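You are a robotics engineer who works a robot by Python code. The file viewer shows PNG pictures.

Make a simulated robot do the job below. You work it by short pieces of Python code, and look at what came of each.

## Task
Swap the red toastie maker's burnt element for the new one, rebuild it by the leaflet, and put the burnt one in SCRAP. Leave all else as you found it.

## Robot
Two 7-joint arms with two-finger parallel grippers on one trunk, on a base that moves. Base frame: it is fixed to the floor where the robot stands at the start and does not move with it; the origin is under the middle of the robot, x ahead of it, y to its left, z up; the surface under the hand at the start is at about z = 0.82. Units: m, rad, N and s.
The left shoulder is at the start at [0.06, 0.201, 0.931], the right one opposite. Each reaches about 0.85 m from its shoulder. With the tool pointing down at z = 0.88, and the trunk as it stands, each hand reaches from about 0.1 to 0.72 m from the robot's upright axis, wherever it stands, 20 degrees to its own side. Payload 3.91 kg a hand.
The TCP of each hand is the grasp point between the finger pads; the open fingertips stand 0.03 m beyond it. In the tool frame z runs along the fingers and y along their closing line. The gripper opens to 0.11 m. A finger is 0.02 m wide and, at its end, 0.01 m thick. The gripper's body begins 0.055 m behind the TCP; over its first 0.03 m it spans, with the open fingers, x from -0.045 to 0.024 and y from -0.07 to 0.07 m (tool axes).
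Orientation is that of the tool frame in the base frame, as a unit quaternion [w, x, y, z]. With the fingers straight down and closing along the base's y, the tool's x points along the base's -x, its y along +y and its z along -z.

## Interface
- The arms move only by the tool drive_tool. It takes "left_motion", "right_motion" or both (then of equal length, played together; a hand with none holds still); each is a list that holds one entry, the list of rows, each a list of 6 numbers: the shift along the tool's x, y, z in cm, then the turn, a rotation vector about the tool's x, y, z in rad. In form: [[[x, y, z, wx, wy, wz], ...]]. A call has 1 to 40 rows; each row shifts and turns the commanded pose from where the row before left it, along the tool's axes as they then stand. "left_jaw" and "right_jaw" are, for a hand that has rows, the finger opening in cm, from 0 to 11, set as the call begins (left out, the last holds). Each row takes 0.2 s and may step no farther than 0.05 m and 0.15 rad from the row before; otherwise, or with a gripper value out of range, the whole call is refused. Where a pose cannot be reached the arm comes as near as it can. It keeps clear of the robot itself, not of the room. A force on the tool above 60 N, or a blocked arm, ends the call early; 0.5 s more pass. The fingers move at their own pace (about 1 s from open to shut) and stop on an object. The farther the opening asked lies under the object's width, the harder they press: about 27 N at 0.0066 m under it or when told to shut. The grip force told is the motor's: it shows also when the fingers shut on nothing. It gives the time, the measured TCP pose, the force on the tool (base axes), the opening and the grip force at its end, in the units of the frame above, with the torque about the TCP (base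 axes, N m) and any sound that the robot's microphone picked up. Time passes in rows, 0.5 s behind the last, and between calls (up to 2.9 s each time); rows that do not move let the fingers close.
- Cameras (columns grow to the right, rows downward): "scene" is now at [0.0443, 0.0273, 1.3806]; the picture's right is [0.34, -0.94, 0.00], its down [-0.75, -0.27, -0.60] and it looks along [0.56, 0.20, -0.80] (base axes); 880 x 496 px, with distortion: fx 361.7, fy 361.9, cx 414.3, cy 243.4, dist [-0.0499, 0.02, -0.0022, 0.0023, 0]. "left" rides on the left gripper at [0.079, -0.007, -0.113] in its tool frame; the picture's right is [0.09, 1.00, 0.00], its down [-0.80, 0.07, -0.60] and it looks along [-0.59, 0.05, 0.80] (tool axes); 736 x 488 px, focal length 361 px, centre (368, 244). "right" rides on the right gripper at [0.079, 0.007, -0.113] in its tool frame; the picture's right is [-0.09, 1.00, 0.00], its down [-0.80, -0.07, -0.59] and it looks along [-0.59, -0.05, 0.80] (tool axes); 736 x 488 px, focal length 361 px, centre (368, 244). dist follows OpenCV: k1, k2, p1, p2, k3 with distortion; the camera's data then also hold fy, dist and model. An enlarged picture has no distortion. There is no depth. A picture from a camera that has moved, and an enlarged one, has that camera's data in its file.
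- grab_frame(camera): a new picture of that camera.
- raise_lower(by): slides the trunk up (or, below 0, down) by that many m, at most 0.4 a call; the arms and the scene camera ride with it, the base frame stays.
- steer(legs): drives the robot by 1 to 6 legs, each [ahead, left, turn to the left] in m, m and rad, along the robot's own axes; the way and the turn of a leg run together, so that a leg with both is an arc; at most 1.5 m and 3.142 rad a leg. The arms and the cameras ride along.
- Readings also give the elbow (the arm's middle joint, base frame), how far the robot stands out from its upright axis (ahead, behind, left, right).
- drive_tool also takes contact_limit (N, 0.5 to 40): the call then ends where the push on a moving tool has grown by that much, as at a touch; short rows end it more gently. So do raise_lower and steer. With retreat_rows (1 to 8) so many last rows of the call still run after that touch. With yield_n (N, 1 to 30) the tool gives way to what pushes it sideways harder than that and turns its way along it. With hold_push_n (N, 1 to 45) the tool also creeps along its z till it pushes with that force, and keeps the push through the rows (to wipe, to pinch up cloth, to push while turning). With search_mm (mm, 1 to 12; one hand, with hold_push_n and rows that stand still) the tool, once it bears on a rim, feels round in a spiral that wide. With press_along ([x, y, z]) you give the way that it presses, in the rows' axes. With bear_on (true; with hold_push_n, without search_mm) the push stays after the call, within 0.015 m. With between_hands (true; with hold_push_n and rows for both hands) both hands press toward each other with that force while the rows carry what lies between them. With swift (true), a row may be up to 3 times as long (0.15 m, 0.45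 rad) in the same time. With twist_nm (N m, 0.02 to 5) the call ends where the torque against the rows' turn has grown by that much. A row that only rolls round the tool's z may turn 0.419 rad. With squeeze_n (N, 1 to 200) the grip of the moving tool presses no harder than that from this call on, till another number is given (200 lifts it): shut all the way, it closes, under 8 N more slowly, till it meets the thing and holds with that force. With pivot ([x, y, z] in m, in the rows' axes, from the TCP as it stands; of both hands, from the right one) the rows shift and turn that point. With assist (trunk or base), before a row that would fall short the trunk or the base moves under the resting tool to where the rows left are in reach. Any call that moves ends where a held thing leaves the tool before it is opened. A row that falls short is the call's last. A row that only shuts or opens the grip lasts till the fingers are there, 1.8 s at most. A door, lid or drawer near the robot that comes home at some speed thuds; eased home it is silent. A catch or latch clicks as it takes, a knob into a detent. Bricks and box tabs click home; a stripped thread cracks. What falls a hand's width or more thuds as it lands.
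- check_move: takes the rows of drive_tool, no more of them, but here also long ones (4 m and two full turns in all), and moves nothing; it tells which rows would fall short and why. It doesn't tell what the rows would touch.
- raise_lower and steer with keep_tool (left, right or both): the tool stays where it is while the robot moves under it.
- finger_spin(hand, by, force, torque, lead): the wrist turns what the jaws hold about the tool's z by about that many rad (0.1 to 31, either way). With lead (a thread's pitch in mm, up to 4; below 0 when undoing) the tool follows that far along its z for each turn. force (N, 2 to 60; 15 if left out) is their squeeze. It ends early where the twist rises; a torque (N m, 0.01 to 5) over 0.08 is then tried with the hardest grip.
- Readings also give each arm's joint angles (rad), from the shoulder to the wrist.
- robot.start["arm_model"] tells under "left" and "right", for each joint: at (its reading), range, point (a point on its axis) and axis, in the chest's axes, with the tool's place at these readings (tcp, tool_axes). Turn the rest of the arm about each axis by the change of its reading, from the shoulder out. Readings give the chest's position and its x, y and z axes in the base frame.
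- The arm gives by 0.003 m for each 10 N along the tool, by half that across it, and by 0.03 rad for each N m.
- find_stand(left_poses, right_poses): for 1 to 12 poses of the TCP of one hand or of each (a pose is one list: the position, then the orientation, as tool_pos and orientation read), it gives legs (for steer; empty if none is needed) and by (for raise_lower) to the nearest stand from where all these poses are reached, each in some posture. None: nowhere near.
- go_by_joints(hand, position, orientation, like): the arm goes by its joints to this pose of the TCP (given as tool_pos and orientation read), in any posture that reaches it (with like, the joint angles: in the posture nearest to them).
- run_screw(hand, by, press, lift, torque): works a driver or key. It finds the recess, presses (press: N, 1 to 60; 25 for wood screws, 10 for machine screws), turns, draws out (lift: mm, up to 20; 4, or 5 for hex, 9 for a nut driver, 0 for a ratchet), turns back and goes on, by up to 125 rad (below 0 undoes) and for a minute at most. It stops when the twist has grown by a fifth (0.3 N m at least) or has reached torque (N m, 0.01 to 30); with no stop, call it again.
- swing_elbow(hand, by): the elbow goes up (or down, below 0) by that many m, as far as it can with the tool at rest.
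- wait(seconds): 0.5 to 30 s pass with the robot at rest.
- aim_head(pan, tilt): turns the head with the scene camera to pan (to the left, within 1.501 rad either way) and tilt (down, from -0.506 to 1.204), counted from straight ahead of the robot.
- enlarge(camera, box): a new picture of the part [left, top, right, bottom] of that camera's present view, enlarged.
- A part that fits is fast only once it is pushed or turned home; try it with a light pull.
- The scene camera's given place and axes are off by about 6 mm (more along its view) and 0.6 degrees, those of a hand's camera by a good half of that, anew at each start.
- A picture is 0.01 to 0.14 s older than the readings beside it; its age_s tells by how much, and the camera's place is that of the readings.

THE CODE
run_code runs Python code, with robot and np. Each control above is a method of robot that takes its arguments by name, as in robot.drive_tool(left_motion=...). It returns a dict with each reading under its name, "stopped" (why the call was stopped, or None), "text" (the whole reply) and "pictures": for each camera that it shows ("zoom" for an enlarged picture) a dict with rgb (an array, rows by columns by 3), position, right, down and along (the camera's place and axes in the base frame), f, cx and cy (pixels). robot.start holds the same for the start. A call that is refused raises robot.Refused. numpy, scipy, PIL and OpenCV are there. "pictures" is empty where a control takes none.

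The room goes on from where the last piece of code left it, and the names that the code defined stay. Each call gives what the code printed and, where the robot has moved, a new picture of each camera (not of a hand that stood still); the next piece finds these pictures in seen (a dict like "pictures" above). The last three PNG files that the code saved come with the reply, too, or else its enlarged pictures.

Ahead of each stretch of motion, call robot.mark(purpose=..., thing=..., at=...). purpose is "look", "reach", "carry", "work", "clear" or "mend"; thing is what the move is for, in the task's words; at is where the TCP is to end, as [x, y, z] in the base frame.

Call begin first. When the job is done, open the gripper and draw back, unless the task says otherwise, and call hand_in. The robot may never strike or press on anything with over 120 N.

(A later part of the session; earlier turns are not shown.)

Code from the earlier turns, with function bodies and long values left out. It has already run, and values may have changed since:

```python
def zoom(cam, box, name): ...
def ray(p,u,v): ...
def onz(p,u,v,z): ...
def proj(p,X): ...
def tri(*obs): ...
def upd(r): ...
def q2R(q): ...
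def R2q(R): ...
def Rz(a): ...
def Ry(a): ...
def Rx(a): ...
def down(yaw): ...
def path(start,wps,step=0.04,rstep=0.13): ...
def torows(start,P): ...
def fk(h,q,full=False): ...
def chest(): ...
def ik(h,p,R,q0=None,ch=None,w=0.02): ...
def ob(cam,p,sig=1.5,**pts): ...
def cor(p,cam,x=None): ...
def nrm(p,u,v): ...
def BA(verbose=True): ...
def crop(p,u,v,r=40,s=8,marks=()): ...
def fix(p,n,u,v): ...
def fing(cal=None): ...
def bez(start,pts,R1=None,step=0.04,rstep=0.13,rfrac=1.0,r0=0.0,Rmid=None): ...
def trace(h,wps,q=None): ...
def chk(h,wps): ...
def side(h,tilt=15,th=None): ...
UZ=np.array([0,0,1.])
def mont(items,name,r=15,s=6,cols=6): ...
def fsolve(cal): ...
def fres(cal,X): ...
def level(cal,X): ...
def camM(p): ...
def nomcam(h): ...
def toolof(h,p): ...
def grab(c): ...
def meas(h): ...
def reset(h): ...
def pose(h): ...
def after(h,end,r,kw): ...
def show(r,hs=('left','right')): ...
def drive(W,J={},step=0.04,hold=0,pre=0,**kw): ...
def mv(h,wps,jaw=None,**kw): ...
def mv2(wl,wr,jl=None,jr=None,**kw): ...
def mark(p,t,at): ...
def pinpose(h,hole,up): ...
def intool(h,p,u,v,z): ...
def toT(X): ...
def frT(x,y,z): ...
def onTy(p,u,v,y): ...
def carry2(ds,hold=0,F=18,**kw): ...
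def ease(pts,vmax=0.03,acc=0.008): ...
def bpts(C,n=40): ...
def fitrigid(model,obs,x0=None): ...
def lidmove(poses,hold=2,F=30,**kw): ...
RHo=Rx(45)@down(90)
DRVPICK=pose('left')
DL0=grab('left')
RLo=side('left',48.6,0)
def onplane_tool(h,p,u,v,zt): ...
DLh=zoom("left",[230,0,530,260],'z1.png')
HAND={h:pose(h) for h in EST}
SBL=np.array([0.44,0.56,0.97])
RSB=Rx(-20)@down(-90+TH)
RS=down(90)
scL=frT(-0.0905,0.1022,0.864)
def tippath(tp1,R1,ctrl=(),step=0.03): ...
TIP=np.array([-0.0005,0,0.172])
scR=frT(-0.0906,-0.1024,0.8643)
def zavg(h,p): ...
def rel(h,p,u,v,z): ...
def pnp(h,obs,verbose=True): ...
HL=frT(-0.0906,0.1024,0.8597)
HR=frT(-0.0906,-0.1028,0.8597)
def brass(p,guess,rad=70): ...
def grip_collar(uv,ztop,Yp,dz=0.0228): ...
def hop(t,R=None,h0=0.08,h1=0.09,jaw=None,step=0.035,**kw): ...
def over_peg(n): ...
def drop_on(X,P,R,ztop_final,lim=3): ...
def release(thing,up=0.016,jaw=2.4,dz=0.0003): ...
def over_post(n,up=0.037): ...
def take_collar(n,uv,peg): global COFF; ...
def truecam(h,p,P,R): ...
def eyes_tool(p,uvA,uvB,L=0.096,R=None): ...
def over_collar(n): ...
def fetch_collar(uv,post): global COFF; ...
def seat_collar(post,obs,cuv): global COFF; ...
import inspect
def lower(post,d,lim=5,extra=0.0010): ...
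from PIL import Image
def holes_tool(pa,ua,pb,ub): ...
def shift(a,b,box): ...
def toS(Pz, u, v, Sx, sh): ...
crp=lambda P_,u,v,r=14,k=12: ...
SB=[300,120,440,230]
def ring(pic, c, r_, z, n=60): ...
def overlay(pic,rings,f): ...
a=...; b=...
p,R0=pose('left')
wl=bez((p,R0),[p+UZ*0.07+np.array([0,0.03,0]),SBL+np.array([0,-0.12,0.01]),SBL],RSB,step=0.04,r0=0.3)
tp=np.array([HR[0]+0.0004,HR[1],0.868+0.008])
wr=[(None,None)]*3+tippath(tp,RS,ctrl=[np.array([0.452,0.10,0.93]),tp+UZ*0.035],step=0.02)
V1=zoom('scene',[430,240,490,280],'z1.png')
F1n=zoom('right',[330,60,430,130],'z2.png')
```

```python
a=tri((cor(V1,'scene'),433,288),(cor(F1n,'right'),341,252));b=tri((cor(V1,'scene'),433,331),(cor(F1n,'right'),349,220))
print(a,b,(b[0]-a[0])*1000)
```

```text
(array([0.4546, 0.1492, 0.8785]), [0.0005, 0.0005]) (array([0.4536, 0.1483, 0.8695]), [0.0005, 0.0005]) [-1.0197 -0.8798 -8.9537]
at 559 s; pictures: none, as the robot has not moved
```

```python
p,R=pose('right');t=p+np.array([-0.0008,-0.0004,-0.004]);mark('work','screw',t-UZ*0.01)
r=mv('right',[(t,RS,0.004)])
r=upd(robot.run_screw(hand='right',by=40,press=10,lift=4));reset('right') if False else None
print(r['text'])
V1=zoom('scene',[430,240,490,280],'z1.png');F1n=zoom('right',[330,60,430,130],'z2.png')
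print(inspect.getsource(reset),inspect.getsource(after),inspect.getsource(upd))
```

```text
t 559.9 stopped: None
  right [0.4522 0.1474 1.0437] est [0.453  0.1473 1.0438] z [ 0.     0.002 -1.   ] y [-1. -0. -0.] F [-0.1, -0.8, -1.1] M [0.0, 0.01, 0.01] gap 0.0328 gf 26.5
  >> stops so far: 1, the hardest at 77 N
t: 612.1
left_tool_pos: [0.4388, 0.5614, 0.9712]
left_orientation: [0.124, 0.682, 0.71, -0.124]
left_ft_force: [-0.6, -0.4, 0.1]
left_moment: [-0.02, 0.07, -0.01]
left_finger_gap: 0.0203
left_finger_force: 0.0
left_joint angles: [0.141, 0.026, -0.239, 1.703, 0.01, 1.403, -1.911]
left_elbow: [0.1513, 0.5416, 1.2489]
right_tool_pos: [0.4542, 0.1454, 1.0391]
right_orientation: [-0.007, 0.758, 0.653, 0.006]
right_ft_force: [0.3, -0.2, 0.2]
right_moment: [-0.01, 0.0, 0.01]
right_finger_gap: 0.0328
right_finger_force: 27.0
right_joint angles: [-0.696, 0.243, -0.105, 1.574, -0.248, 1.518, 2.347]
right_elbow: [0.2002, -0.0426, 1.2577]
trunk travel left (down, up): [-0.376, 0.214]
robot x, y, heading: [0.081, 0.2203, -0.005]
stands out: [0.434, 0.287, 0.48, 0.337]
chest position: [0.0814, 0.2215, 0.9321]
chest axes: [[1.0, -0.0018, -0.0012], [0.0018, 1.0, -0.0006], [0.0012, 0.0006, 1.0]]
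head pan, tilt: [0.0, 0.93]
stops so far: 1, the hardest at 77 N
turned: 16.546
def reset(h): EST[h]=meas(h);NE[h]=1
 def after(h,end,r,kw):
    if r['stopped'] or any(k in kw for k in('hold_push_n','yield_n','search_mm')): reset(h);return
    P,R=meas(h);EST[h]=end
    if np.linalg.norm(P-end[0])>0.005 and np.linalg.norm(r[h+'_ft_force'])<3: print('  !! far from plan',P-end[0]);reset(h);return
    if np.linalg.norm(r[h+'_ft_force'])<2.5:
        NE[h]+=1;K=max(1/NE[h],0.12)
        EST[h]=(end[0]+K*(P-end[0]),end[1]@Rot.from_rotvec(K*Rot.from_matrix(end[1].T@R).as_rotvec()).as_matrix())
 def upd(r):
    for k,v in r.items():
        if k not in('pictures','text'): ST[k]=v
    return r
at 612 s; pictures: scene, right, z1.png, z2.png
```

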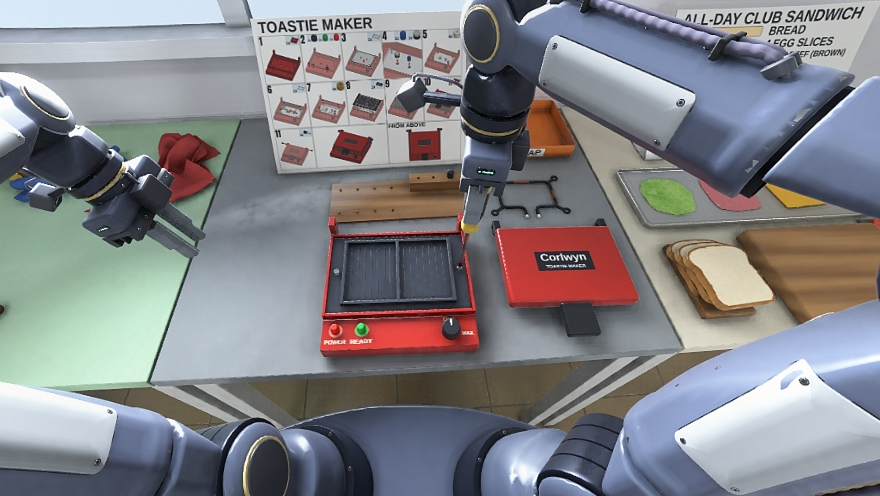

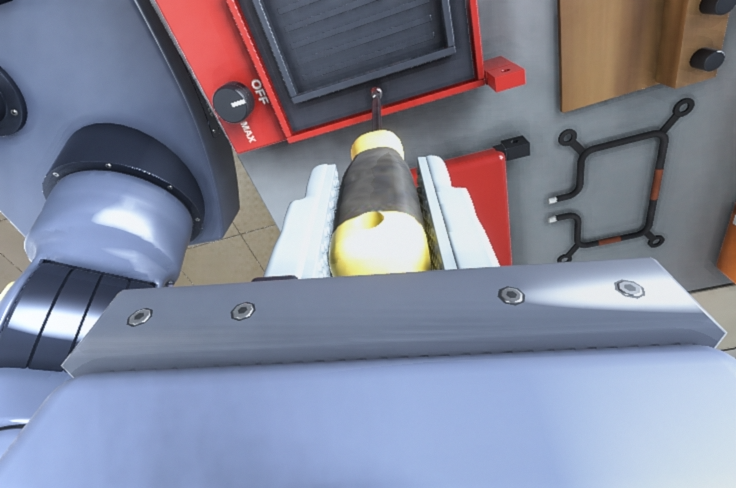

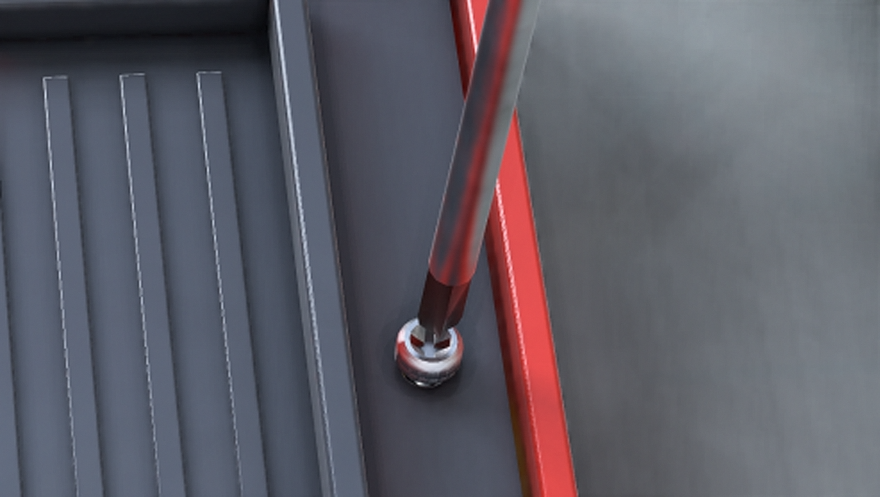

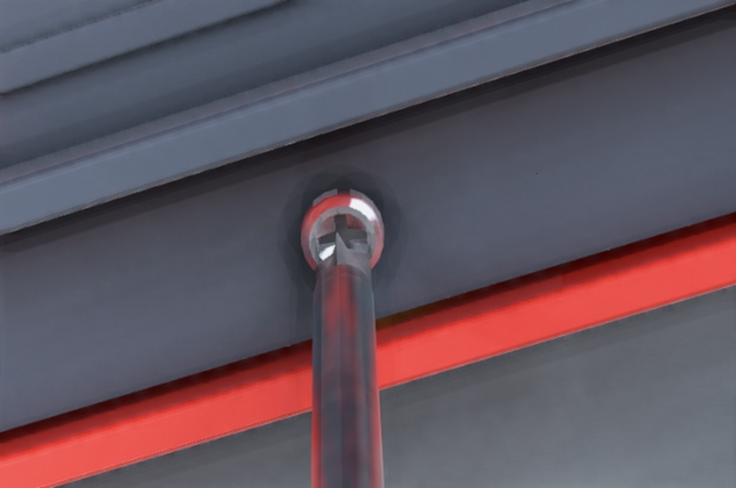

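```python
def screw(by=40,**kw):
    r=upd(robot.run_screw(hand='right',by=by,press=10,lift=4,**kw));reset('right')
    print('\n'.join(l for l in r['text'].split('\n') if not l.startswith(('left','chest','head','stands','trunk','robot'))),'\nstopped',r['stopped']);return r
r=screw()
V1=zoom('scene',[430,240,490,280],'z1.png');F1n=zoom('right',[330,60,430,130],'z2.png')
```

```text
t: 656.1
right_tool_pos: [0.456, 0.146, 1.0303]
right_orientation: [-0.004, -0.456, 0.89, 0.002]
right_ft_force: [0.6, 0.2, -1.2]
right_moment: [0.03, -0.07, -0.01]
right_finger_gap: 0.0325
right_finger_force: 26.9
right_joint angles: [-0.424, 0.258, 0.23, 1.585, -0.328, 1.534, -0.244]
right_elbow: [0.2205, -0.0568, 1.2511]
stops so far: 1, the hardest at 77 N
turned: 16.144
stopped: the twist has grown 
stopped the twist has grown
at 656 s; pictures: scene, right, z1.png, z2.png
```

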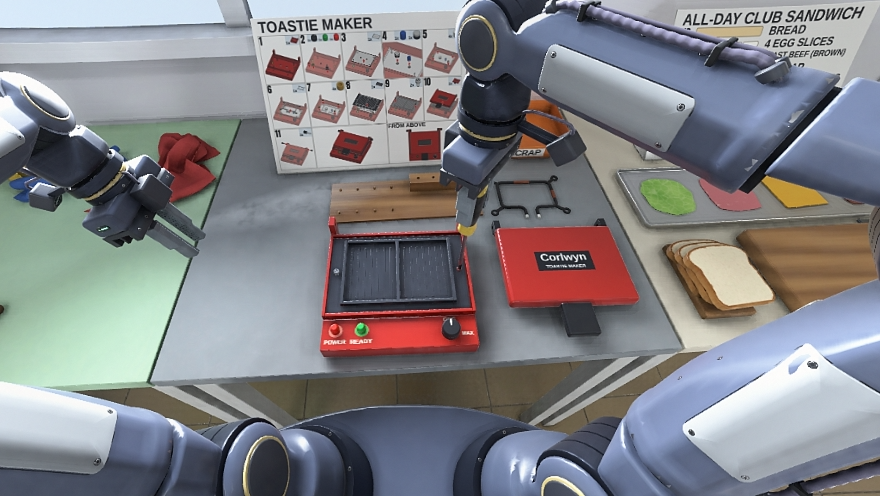

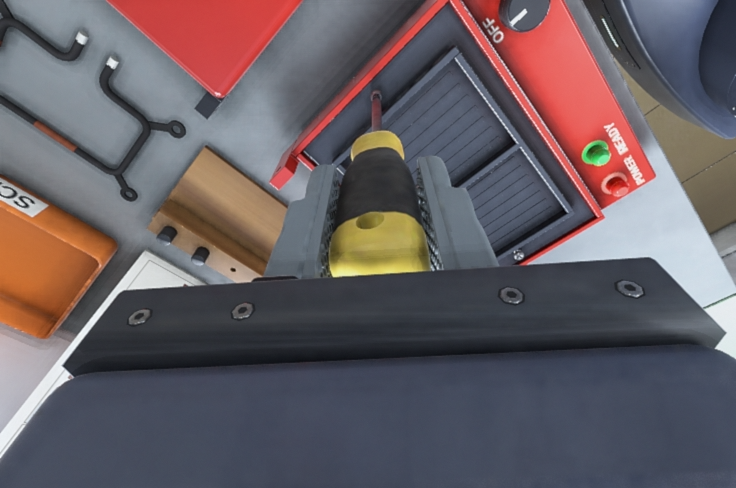

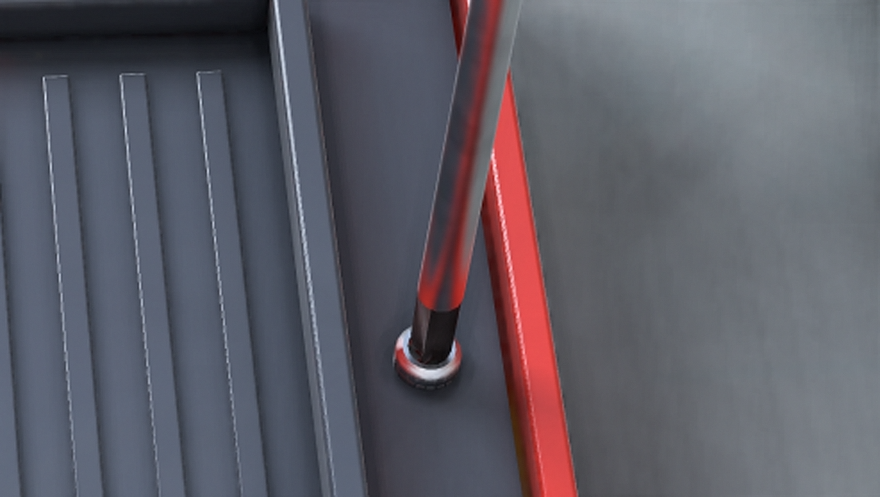

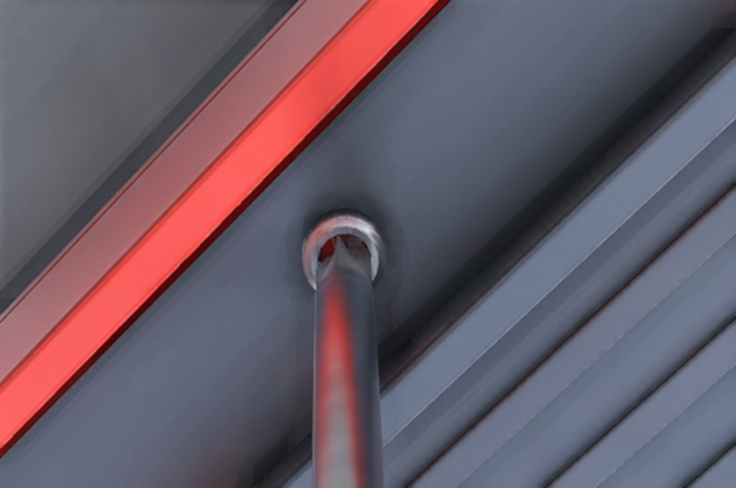

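```python
TIP=np.array([-0.0005,0,0.170])
p,R=pose('right');tp=np.array([HL[0],HL[1]-0.0015,0.868+0.007]);mark('reach','screw',tp-RS@TIP)
a=p-R[:,2]*0.010
tp0=a+R@TIP
w=[(p-R[:,2]*0.004,R,0.004),(a,R,0.006)]
ww=bez((tp0,R),[tp0+UZ*0.04,tp+UZ*0.04,tp],RS,step=0.025,rstep=0.12,rfrac=0.9)
w+=[(x-b@TIP,b,0.05) for x,b,_ in ww]
print([np.round(x,3).tolist() for x,_,_ in ww])
r=mv('right',w)
V1=zoom('scene',[310,245,370,285],'z1.png');F1n=zoom('right',[330,60,430,130],'z2.png');V2=zoom('scene',[430,240,490,280],'z3.png')
```

```text
[[0.453, 0.161, 0.888], [0.453, 0.182, 0.895], [0.452, 0.204, 0.9], [0.451, 0.227, 0.902], [0.45, 0.249, 0.903], [0.449, 0.272, 0.903], [0.448, 0.294, 0.901], [0.447, 0.317, 0.898], [0.446, 0.338, 0.891], [0.445, 0.352, 0.875]]
t 659.2 stopped: None
  right [0.4455 0.353  1.0451] est [0.4454 0.3525 1.045 ] z [ 0.002  0.002 -1.   ] y [-1.    -0.004 -0.002] F [-0.9, 0.3, -1.3] M [0.0, -0.03, 0.0] gap 0.0325 gf 27.3
  >> stops so far: 1, the hardest at 77 N
at 659 s; pictures: scene, right, z1.png, z2.png, z3.png
```

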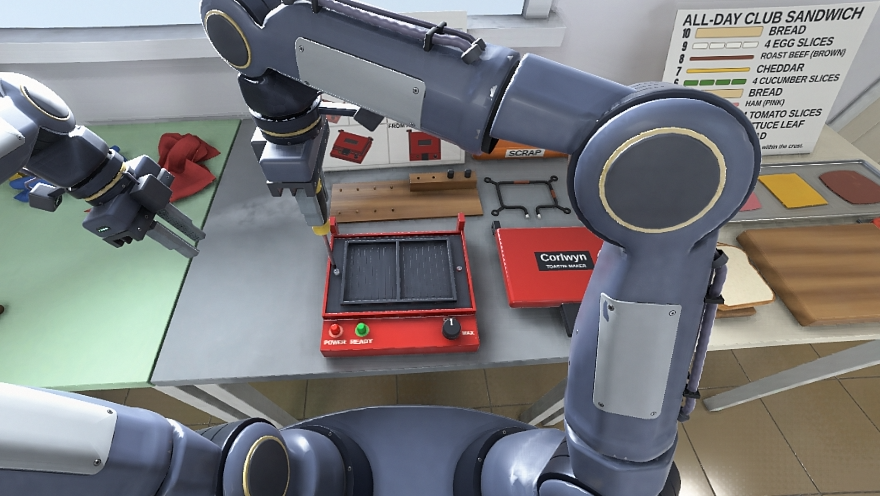

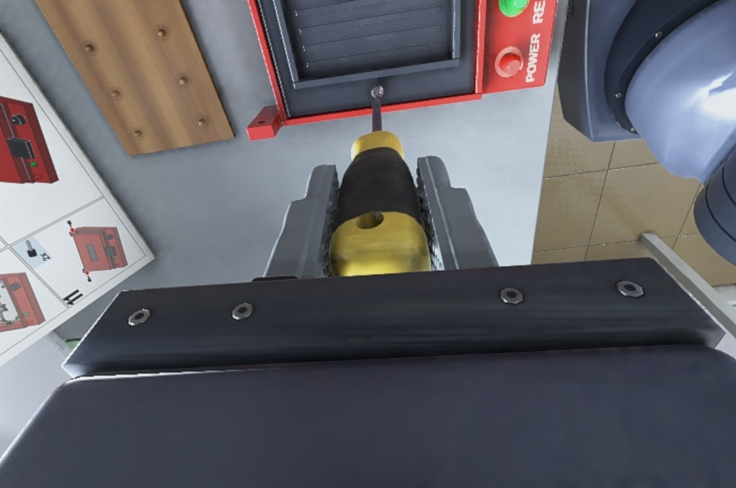

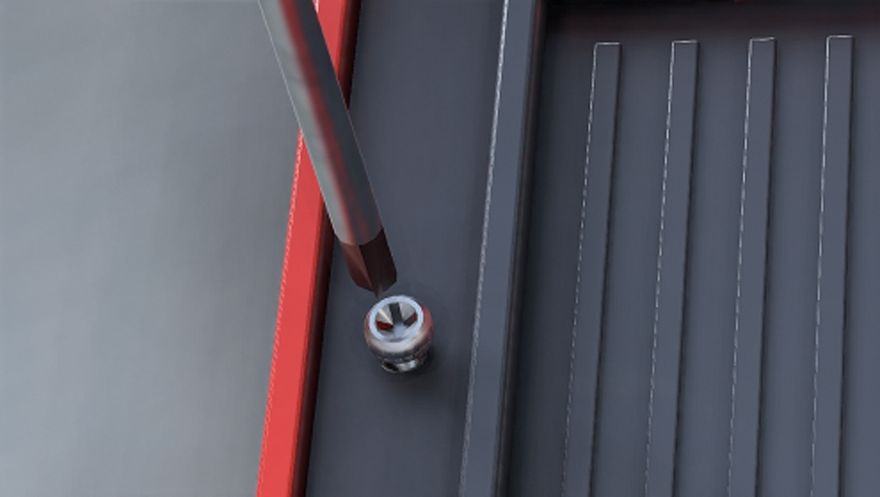

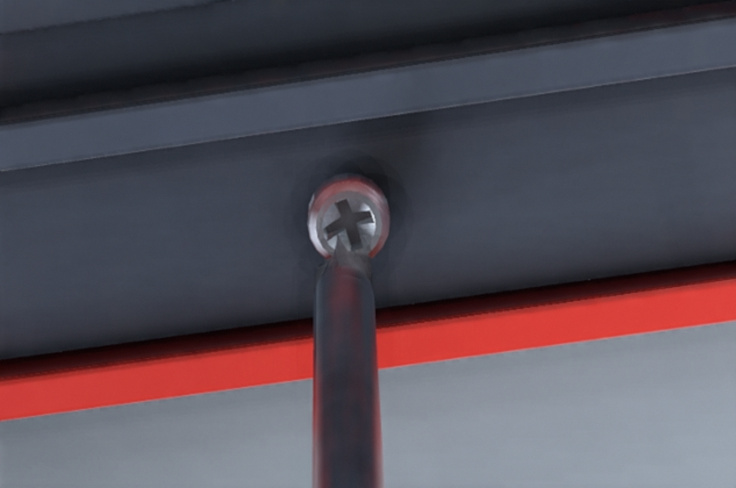

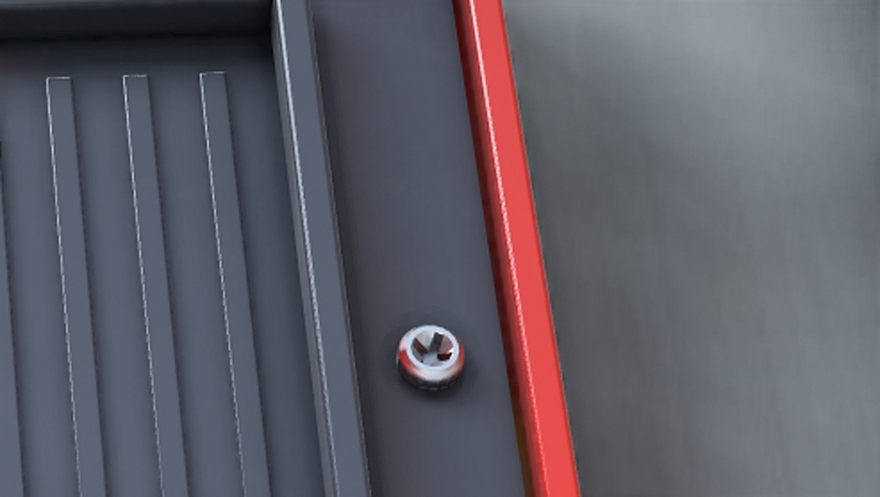

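```python
a=tri((cor(V1,'scene'),378,284),(cor(F1n,'right'),343,253));b=tri((cor(V1,'scene'),396,319),(cor(F1n,'right'),349,223))
d=b[0]-a[0];print(a,b,d*1000)
p,R=pose('right');mark('work','screw',p-UZ*0.014)
if np.linalg.norm(d[:2])>0.0013:
    r=mv('right',[(p+np.array([d[0],d[1],-0.002]),RS,0.004)])
r=screw()
V1=zoom('scene',[310,245,370,285],'z1.png');F1n=zoom('right',[330,60,430,130],'z2.png')
```

```text
(array([0.4452, 0.3549, 0.8767]), [0.0002, 0.0002]) (array([0.4445, 0.3538, 0.8693]), [0.0001, 0.0001]) [-0.7861 -1.1627 -7.4151]
t 659.6 stopped: None
  right [0.4453 0.3499 1.0436] est [0.4449 0.3508 1.0432] z [ 0.001  0.001 -1.   ] y [-1.    -0.004 -0.001] F [-0.3, -0.5, -1.9] M [0.0, 0.01, -0.04] gap 0.0325 gf 27.2
  >> stops so far: 1, the hardest at 77 N
t: 715.4
right_tool_pos: [0.4441, 0.3541, 1.0379]
right_orientation: [0.0, 0.862, 0.507, 0.002]
right_ft_force: [-0.1, -0.7, -1.3]
right_moment: [0.0, 0.02, 0.01]
right_finger_gap: 0.0325
right_finger_force: 26.6
right_joint angles: [-1.196, 0.724, -0.463, 1.147, 0.056, 1.576, 2.869]
right_elbow: [0.2198, 0.1284, 1.2432]
stops so far: 1, the hardest at 77 N
turned: 8.43 
stopped None
at 715 s; pictures: scene, right, z1.png, z2.png
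```

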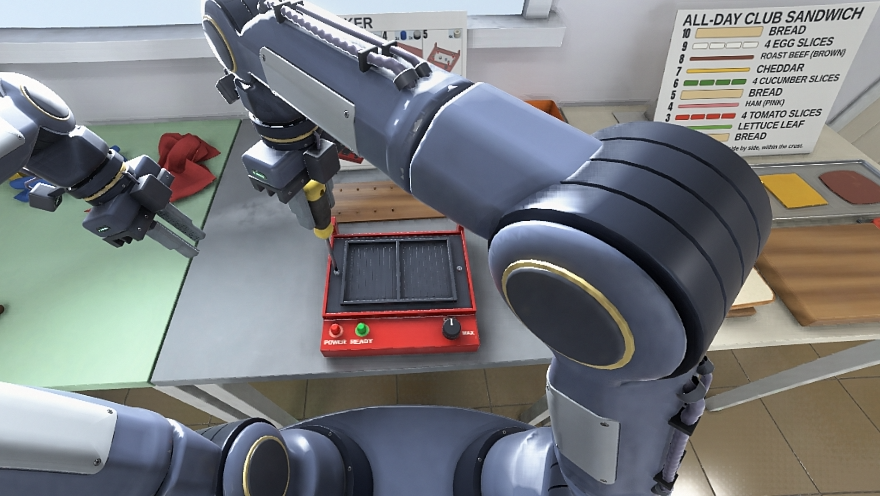

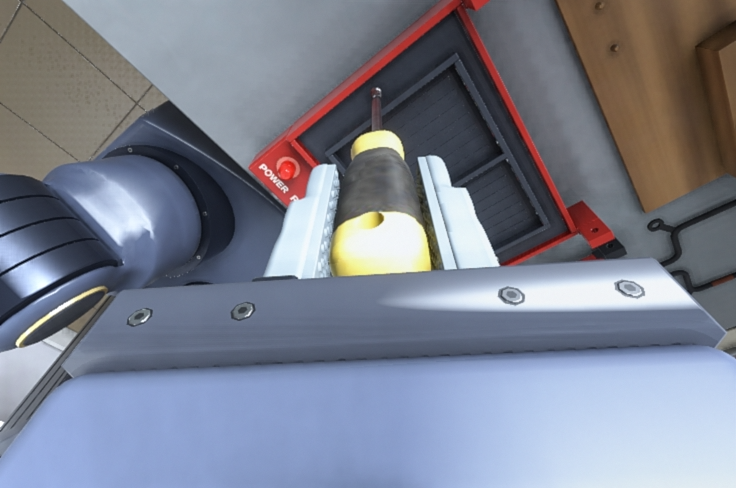

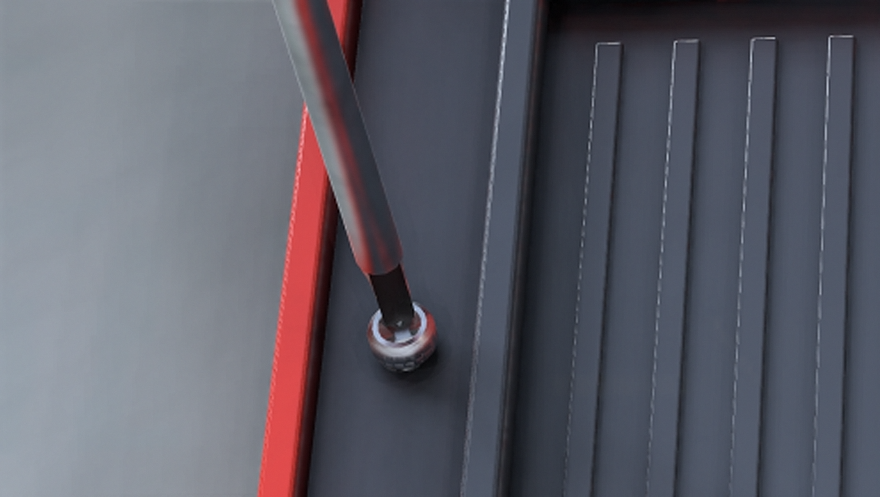

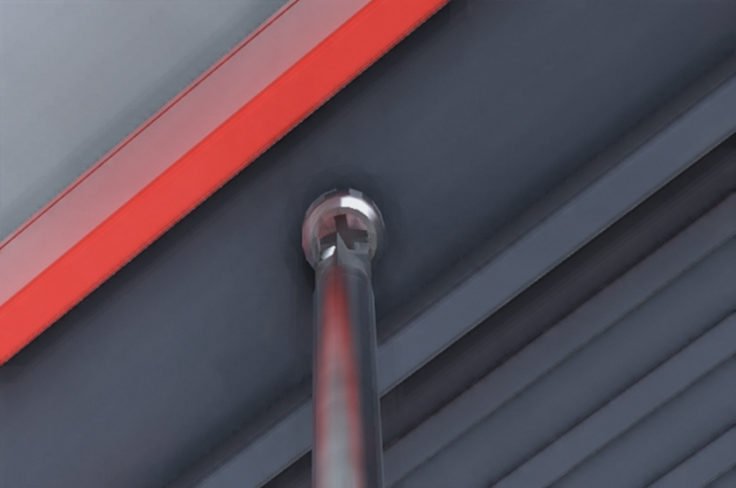

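```python
r=screw()
V1=zoom('scene',[310,245,370,285],'z1.png');F1n=zoom('right',[330,60,430,130],'z2.png')
```

```text
t: 763.5
right_tool_pos: [0.445, 0.3531, 1.0398]
right_orientation: [-0.003, 0.784, 0.62, 0.002]
right_ft_force: [-0.1, 0.0, -1.2]
right_moment: [-0.04, -0.02, -0.01]
right_finger_gap: 0.0324
right_finger_force: 27.2
right_joint angles: [-1.183, 0.721, -0.445, 1.15, 0.052, 1.573, 2.595]
right_elbow: [0.2229, 0.1265, 1.2425]
stops so far: 1, the hardest at 77 N
turned: 19.024 
stopped None
at 764 s; pictures: scene, right, z1.png, z2.png
```

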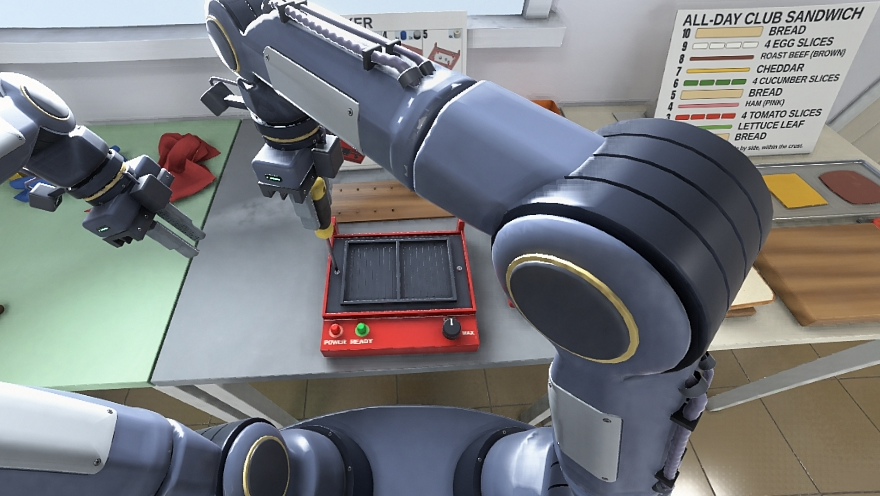

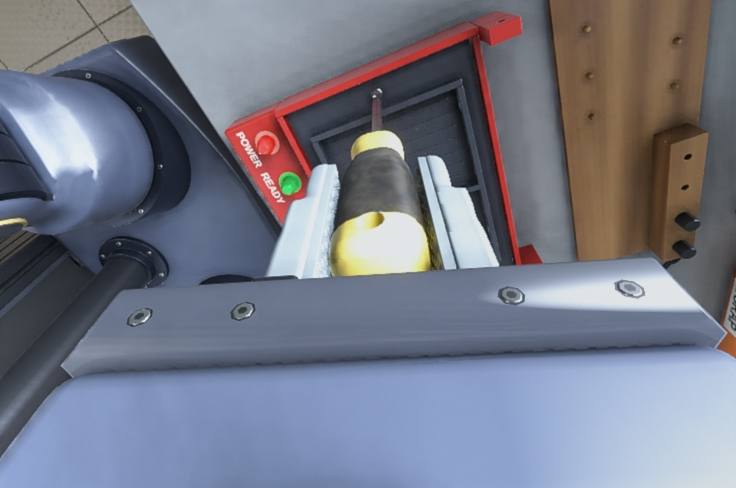

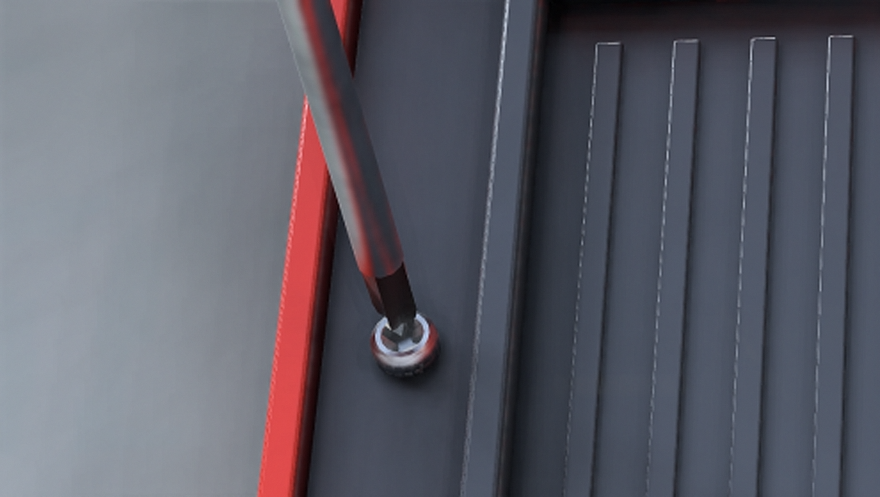

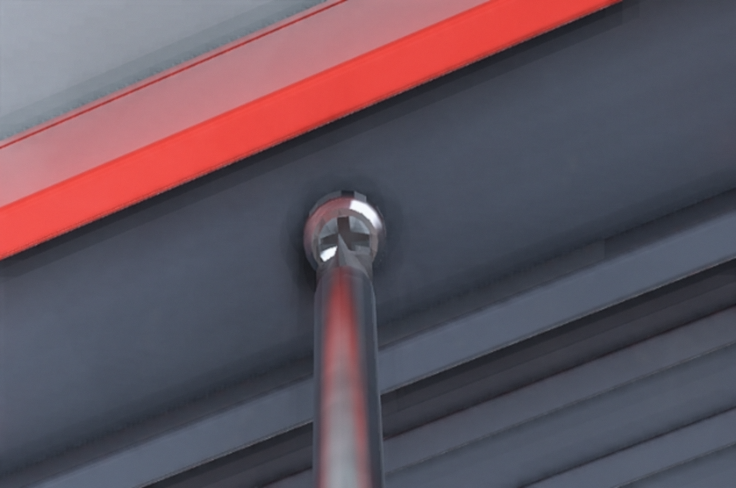

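```python
r=screw()
V1=zoom('scene',[310,245,370,285],'z1.png');F1n=zoom('right',[330,60,430,130],'z2.png')
```

```text
t: 771.9
right_tool_pos: [0.445, 0.3527, 1.0329]
right_orientation: [-0.005, -0.41, 0.912, -0.004]
right_ft_force: [0.3, -0.3, -0.9]
right_moment: [0.02, -0.03, 0.02]
right_finger_gap: 0.0324
right_finger_force: 26.8
right_joint angles: [-0.874, 0.7, 0.122, 1.152, -0.272, 1.602, 0.169]
right_elbow: [0.2788, 0.0902, 1.2321]
stops so far: 1, the hardest at 77 N
turned: 1.85
stopped: the twist has grown 
stopped the twist has grown
at 772 s; pictures: scene, right, z1.png, z2.png
```

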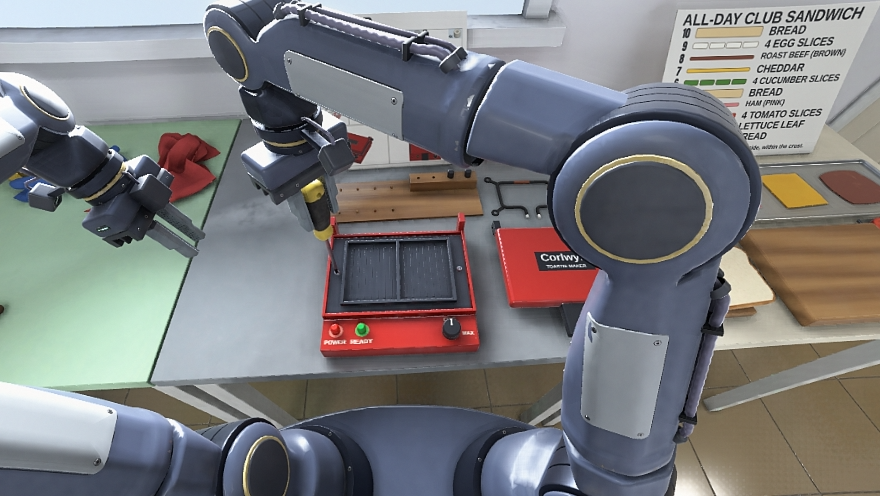

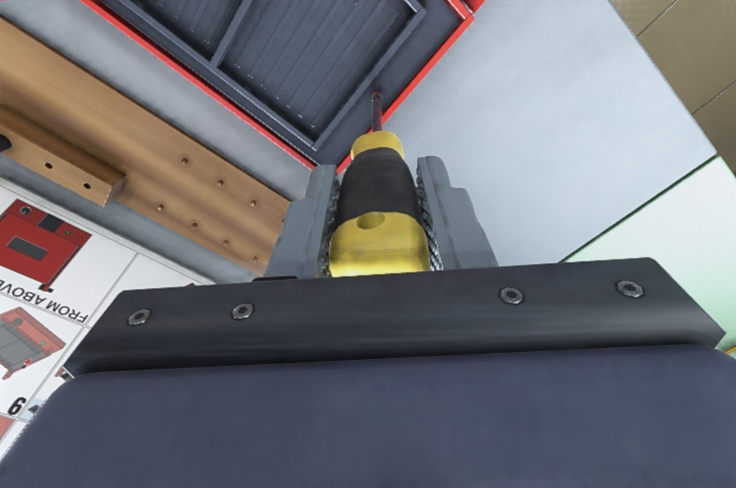

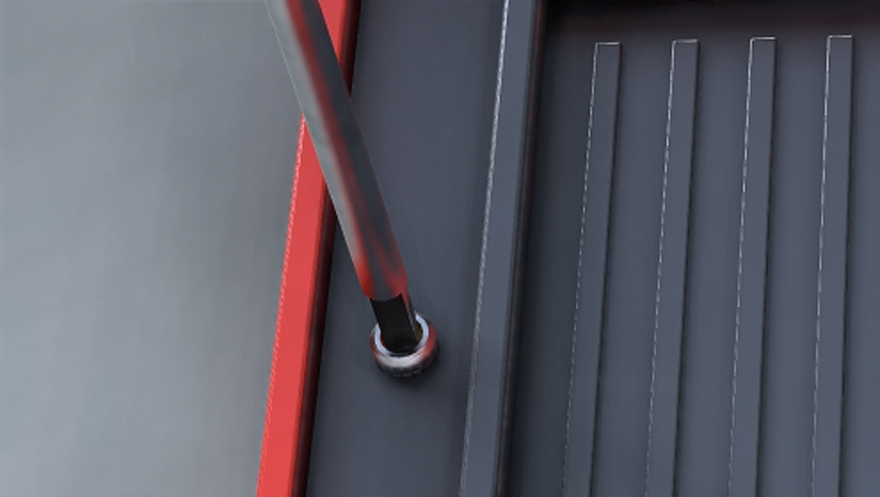

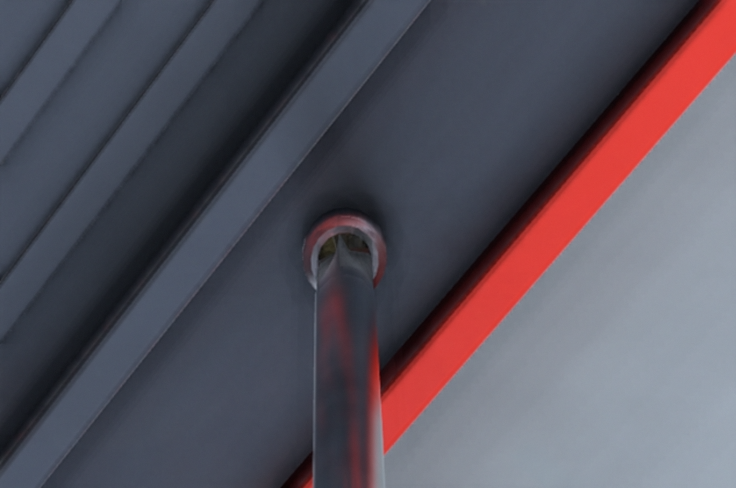

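```python
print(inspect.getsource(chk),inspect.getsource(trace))
pr,Rr=pose('right');PRh,RRh=HAND['right'];PLh,RLh=HAND['left']
a=pr-Rr[:,2]*0.010;tp0=a+Rr@TIP;tp=PRh+RHo@TIP
wr=[(pr-Rr[:,2]*0.004,Rr,0.004),(a,Rr,0.006)]+[(x-b@TIP,b,0.05) for x,b,_ in bez((tp0,Rr),[tp0+UZ*0.03,tp],RHo,step=0.012,rstep=0.1)]
pl,Rl=pose('left');pre=PLh-RLo[:,2]*0.06
Rm=Rx(-34)@down(0)
wl=bez((pl,Rl),[pl+np.array([0,0.0,0.09]),pre-RLo[:,2]*0.09,pre],RLo,step=0.03,rstep=0.135,rfrac=0.95,Rmid=[Rm])
print(len(wl),len(wr))
for i in range(0,len(wl),3):print(i,wl[i][0].round(3),wl[i][1][:,2].round(2),wl[i][1][:,0].round(2),'|',wr[min(i,len(wr)-1)][0].round(3))
print(chk('left',wl));print(chk('right',wr))
```

```text
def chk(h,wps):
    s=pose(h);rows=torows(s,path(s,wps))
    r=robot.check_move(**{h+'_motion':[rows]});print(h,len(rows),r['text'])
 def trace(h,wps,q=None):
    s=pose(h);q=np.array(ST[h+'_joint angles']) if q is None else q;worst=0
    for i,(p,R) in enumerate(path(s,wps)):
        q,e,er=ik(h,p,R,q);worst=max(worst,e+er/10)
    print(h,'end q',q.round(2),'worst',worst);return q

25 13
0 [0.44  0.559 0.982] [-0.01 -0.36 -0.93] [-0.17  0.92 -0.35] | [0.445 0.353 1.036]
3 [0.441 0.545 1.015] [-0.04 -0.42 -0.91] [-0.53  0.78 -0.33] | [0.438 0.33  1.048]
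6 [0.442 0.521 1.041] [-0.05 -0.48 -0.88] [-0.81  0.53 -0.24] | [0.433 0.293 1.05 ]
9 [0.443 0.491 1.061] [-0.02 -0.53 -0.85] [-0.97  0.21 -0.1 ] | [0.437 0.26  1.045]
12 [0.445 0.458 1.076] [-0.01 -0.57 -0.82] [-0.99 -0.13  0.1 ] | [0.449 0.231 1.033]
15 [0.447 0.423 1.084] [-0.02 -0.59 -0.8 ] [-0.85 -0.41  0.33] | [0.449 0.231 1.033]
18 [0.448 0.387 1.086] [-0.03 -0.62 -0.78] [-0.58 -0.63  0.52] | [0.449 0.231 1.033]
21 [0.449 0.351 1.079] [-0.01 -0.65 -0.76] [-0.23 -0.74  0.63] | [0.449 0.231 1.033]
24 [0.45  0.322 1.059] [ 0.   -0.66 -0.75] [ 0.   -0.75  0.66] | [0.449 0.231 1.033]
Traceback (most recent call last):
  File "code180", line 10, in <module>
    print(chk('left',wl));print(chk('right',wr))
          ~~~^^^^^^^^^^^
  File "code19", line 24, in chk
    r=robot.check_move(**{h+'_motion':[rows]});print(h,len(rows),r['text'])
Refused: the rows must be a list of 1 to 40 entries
at 772 s; pictures: none, as the robot has not moved
```

```python
wl=bez((pl,Rl),[pl+np.array([0,0.0,0.09]),pre-RLo[:,2]*0.09,pre],RLo,step=0.03,rstep=0.128,rfrac=0.97,Rmid=[Rm])
chk('left',wl);chk('right',wr);trace('left',wl);trace('right',wr)
```

```text
left 26 left hand would fall short: row 21, 22, 23, 24, 25, 26 (row 21: the arm would meet the other arm; short by 0.008 m and 0.087 rad; the last pose is in reach with the trunk moved by 0.15 m; with assist the robot looks for a place from which the rows are in reach)
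right 13 every row is in reach
left end q [-0.17  0.03  0.04  1.75  0.38  1.3   1.69] worst 0
right end q [-0.24  0.17  0.22  1.82  0.42  1.   -1.32] worst 0
at 772 s; pictures: scene
```

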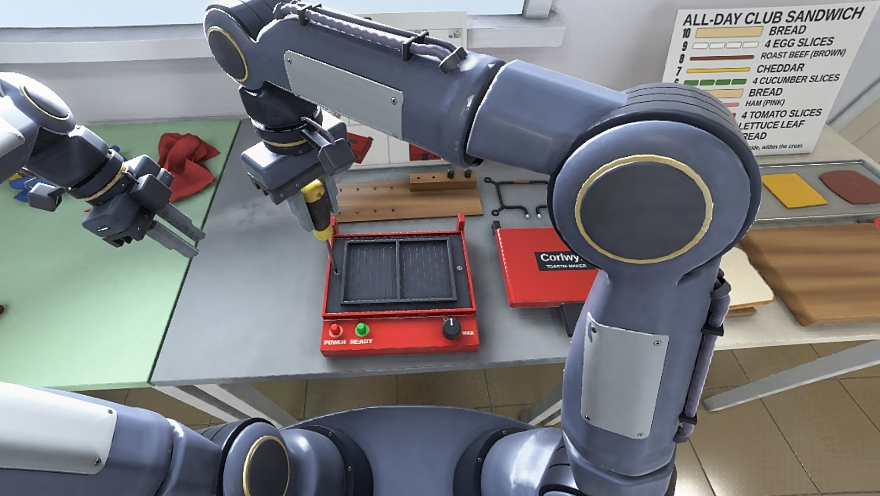

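```python
rl=torows(pose('left'),path(pose('left'),wl));rr=torows(pose('right'),path(pose('right'),wr));rr+=[[0.]*6]*(len(rl)-len(rr))
c=robot.check_move(left_motion=[rl],right_motion=[rr]);print(c['text'])
assert 'short' not in c['text']
mark('carry','screwdriver',PRh)
r=mv2(wl,wr,jl=5.2)
V1=zoom('scene',[300,130,480,250],'z1.png')
Image.fromarray(DLh['rgb'] if isinstance(DLh,dict) and 'rgb' in DLh else DL0['rgb']).save('z2.png')
```

```text
every row is in reach
t 778.1 stopped: None
  left [0.4481 0.324  1.0588] est [0.4493 0.3224 1.059 ] z [ 0.003 -0.66  -0.752] y [-1.    -0.001 -0.003] F [-0.3, -0.4, -0.1] M [-0.01, 0.04, 0.04] gap 0.0524 gf 0.0
  right [0.4473 0.2309 1.0328] est [0.4483 0.231  1.0331] z [ 0.006  0.707 -0.708] y [-1.     0.009  0.001] F [-0.1, 0.9, -0.1] M [-0.03, 0.0, 0.02] gap 0.0324 gf 26.8
  >> stops so far: 1, the hardest at 77 N
at 778 s; pictures: scene, right, left, z1.png, z2.png
```

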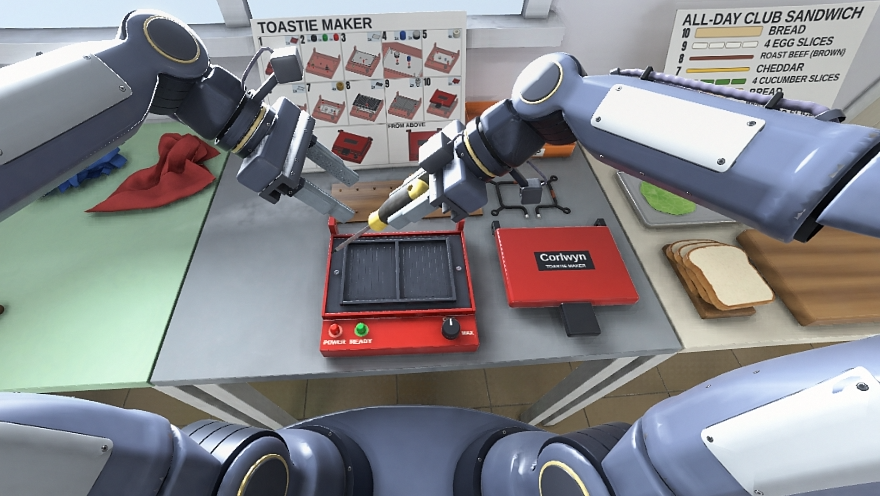

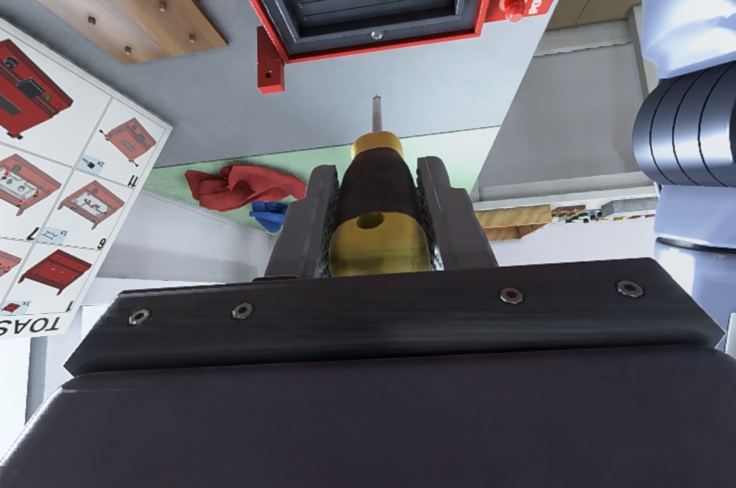

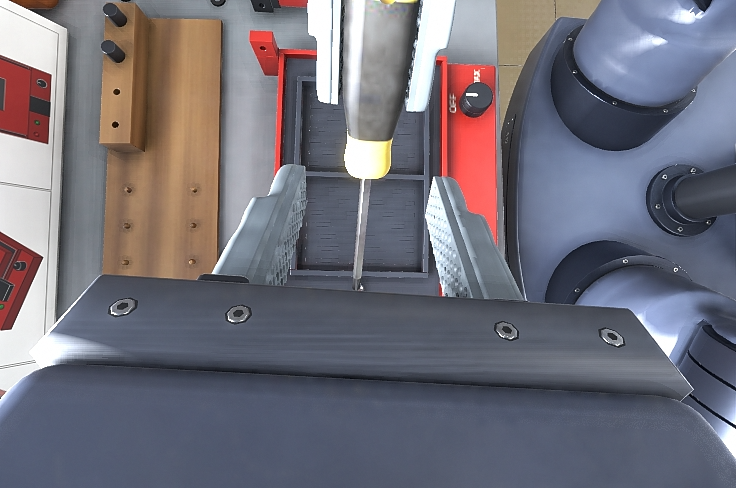

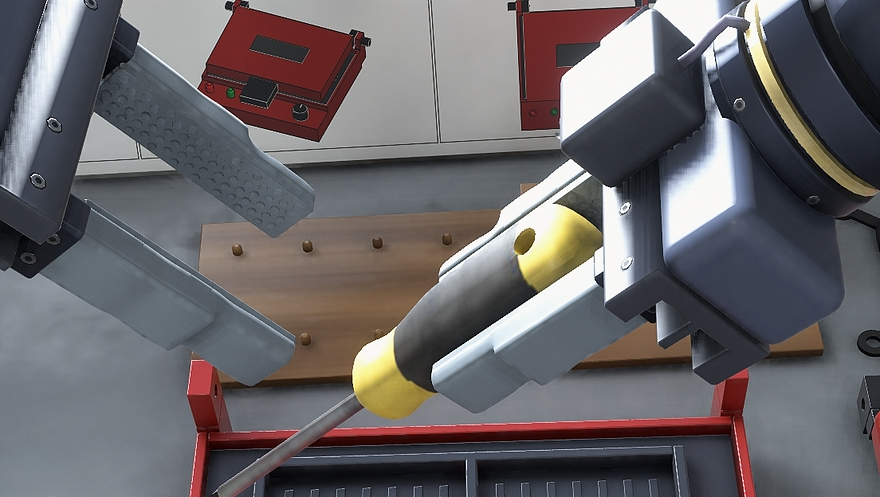

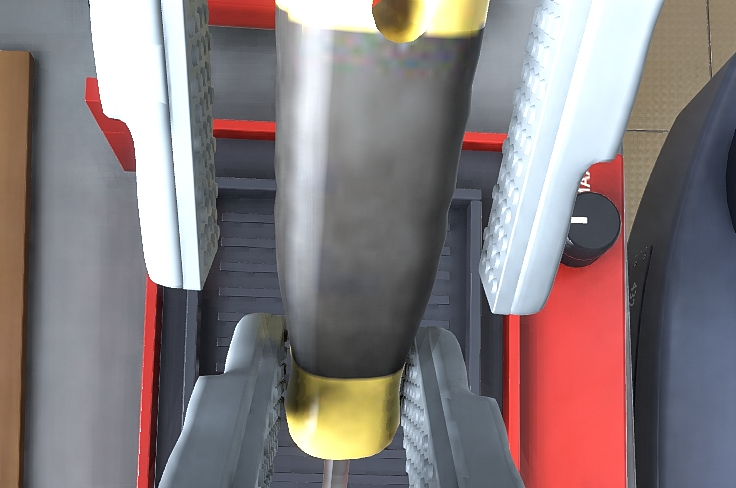

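```python
t=PLh+np.array([-0.0008,-0.001,0.001]);mark('reach','screwdriver',t)
r=mv('left',[(t-RLo[:,2]*0.012,RLo,0.025),(t,RLo,0.008)])
r=mv('left',[(None,None)]*3,jaw=0)
show(r,('right',))
V1=zoom('scene',[300,130,480,250],'z1.png');V2=zoom('left',[250,40,490,250],'z2.png')
```

```text
t 779.4 stopped: None
  left [0.4487 0.2825 1.0142] est [0.4489 0.2815 1.0149] z [ 0.003 -0.66  -0.752] y [-1.    -0.001 -0.004] F [-0.4, -0.2, 0.2] M [0.01, 0.0, 0.0] gap 0.0524 gf 0.1
  >> stops so far: 1, the hardest at 77 N
t 780.7 stopped: None
  left [0.4484 0.2813 1.0136] est [0.4488 0.2815 1.0147] z [ 0.002 -0.66  -0.752] y [-1.     0.    -0.003] F [0.2, -0.2, 0.2] M [0.02, -0.07, -0.01] gap 0.0261 gf 26.9
  >> left_mean force: [0.22, -0.17, 0.08]
  >> right_mean force: [0.09, 0.18, -0.45]
  >> stops so far: 1, the hardest at 77 N
t 780.7 stopped: None
  right [0.4472 0.2308 1.033 ] est [0.4483 0.231  1.0331] z [ 0.006  0.708 -0.706] y [-1.     0.009  0.002] F [0.7, 0.5, -1.1] M [-0.04, 0.03, 0.0] gap 0.0324 gf 26.8
  >> left_mean force: [0.22, -0.17, 0.08]
  >> right_mean force: [0.09, 0.18, -0.45]
  >> stops so far: 1, the hardest at 77 N
at 781 s; pictures: scene, left, z1.png, z2.png
```

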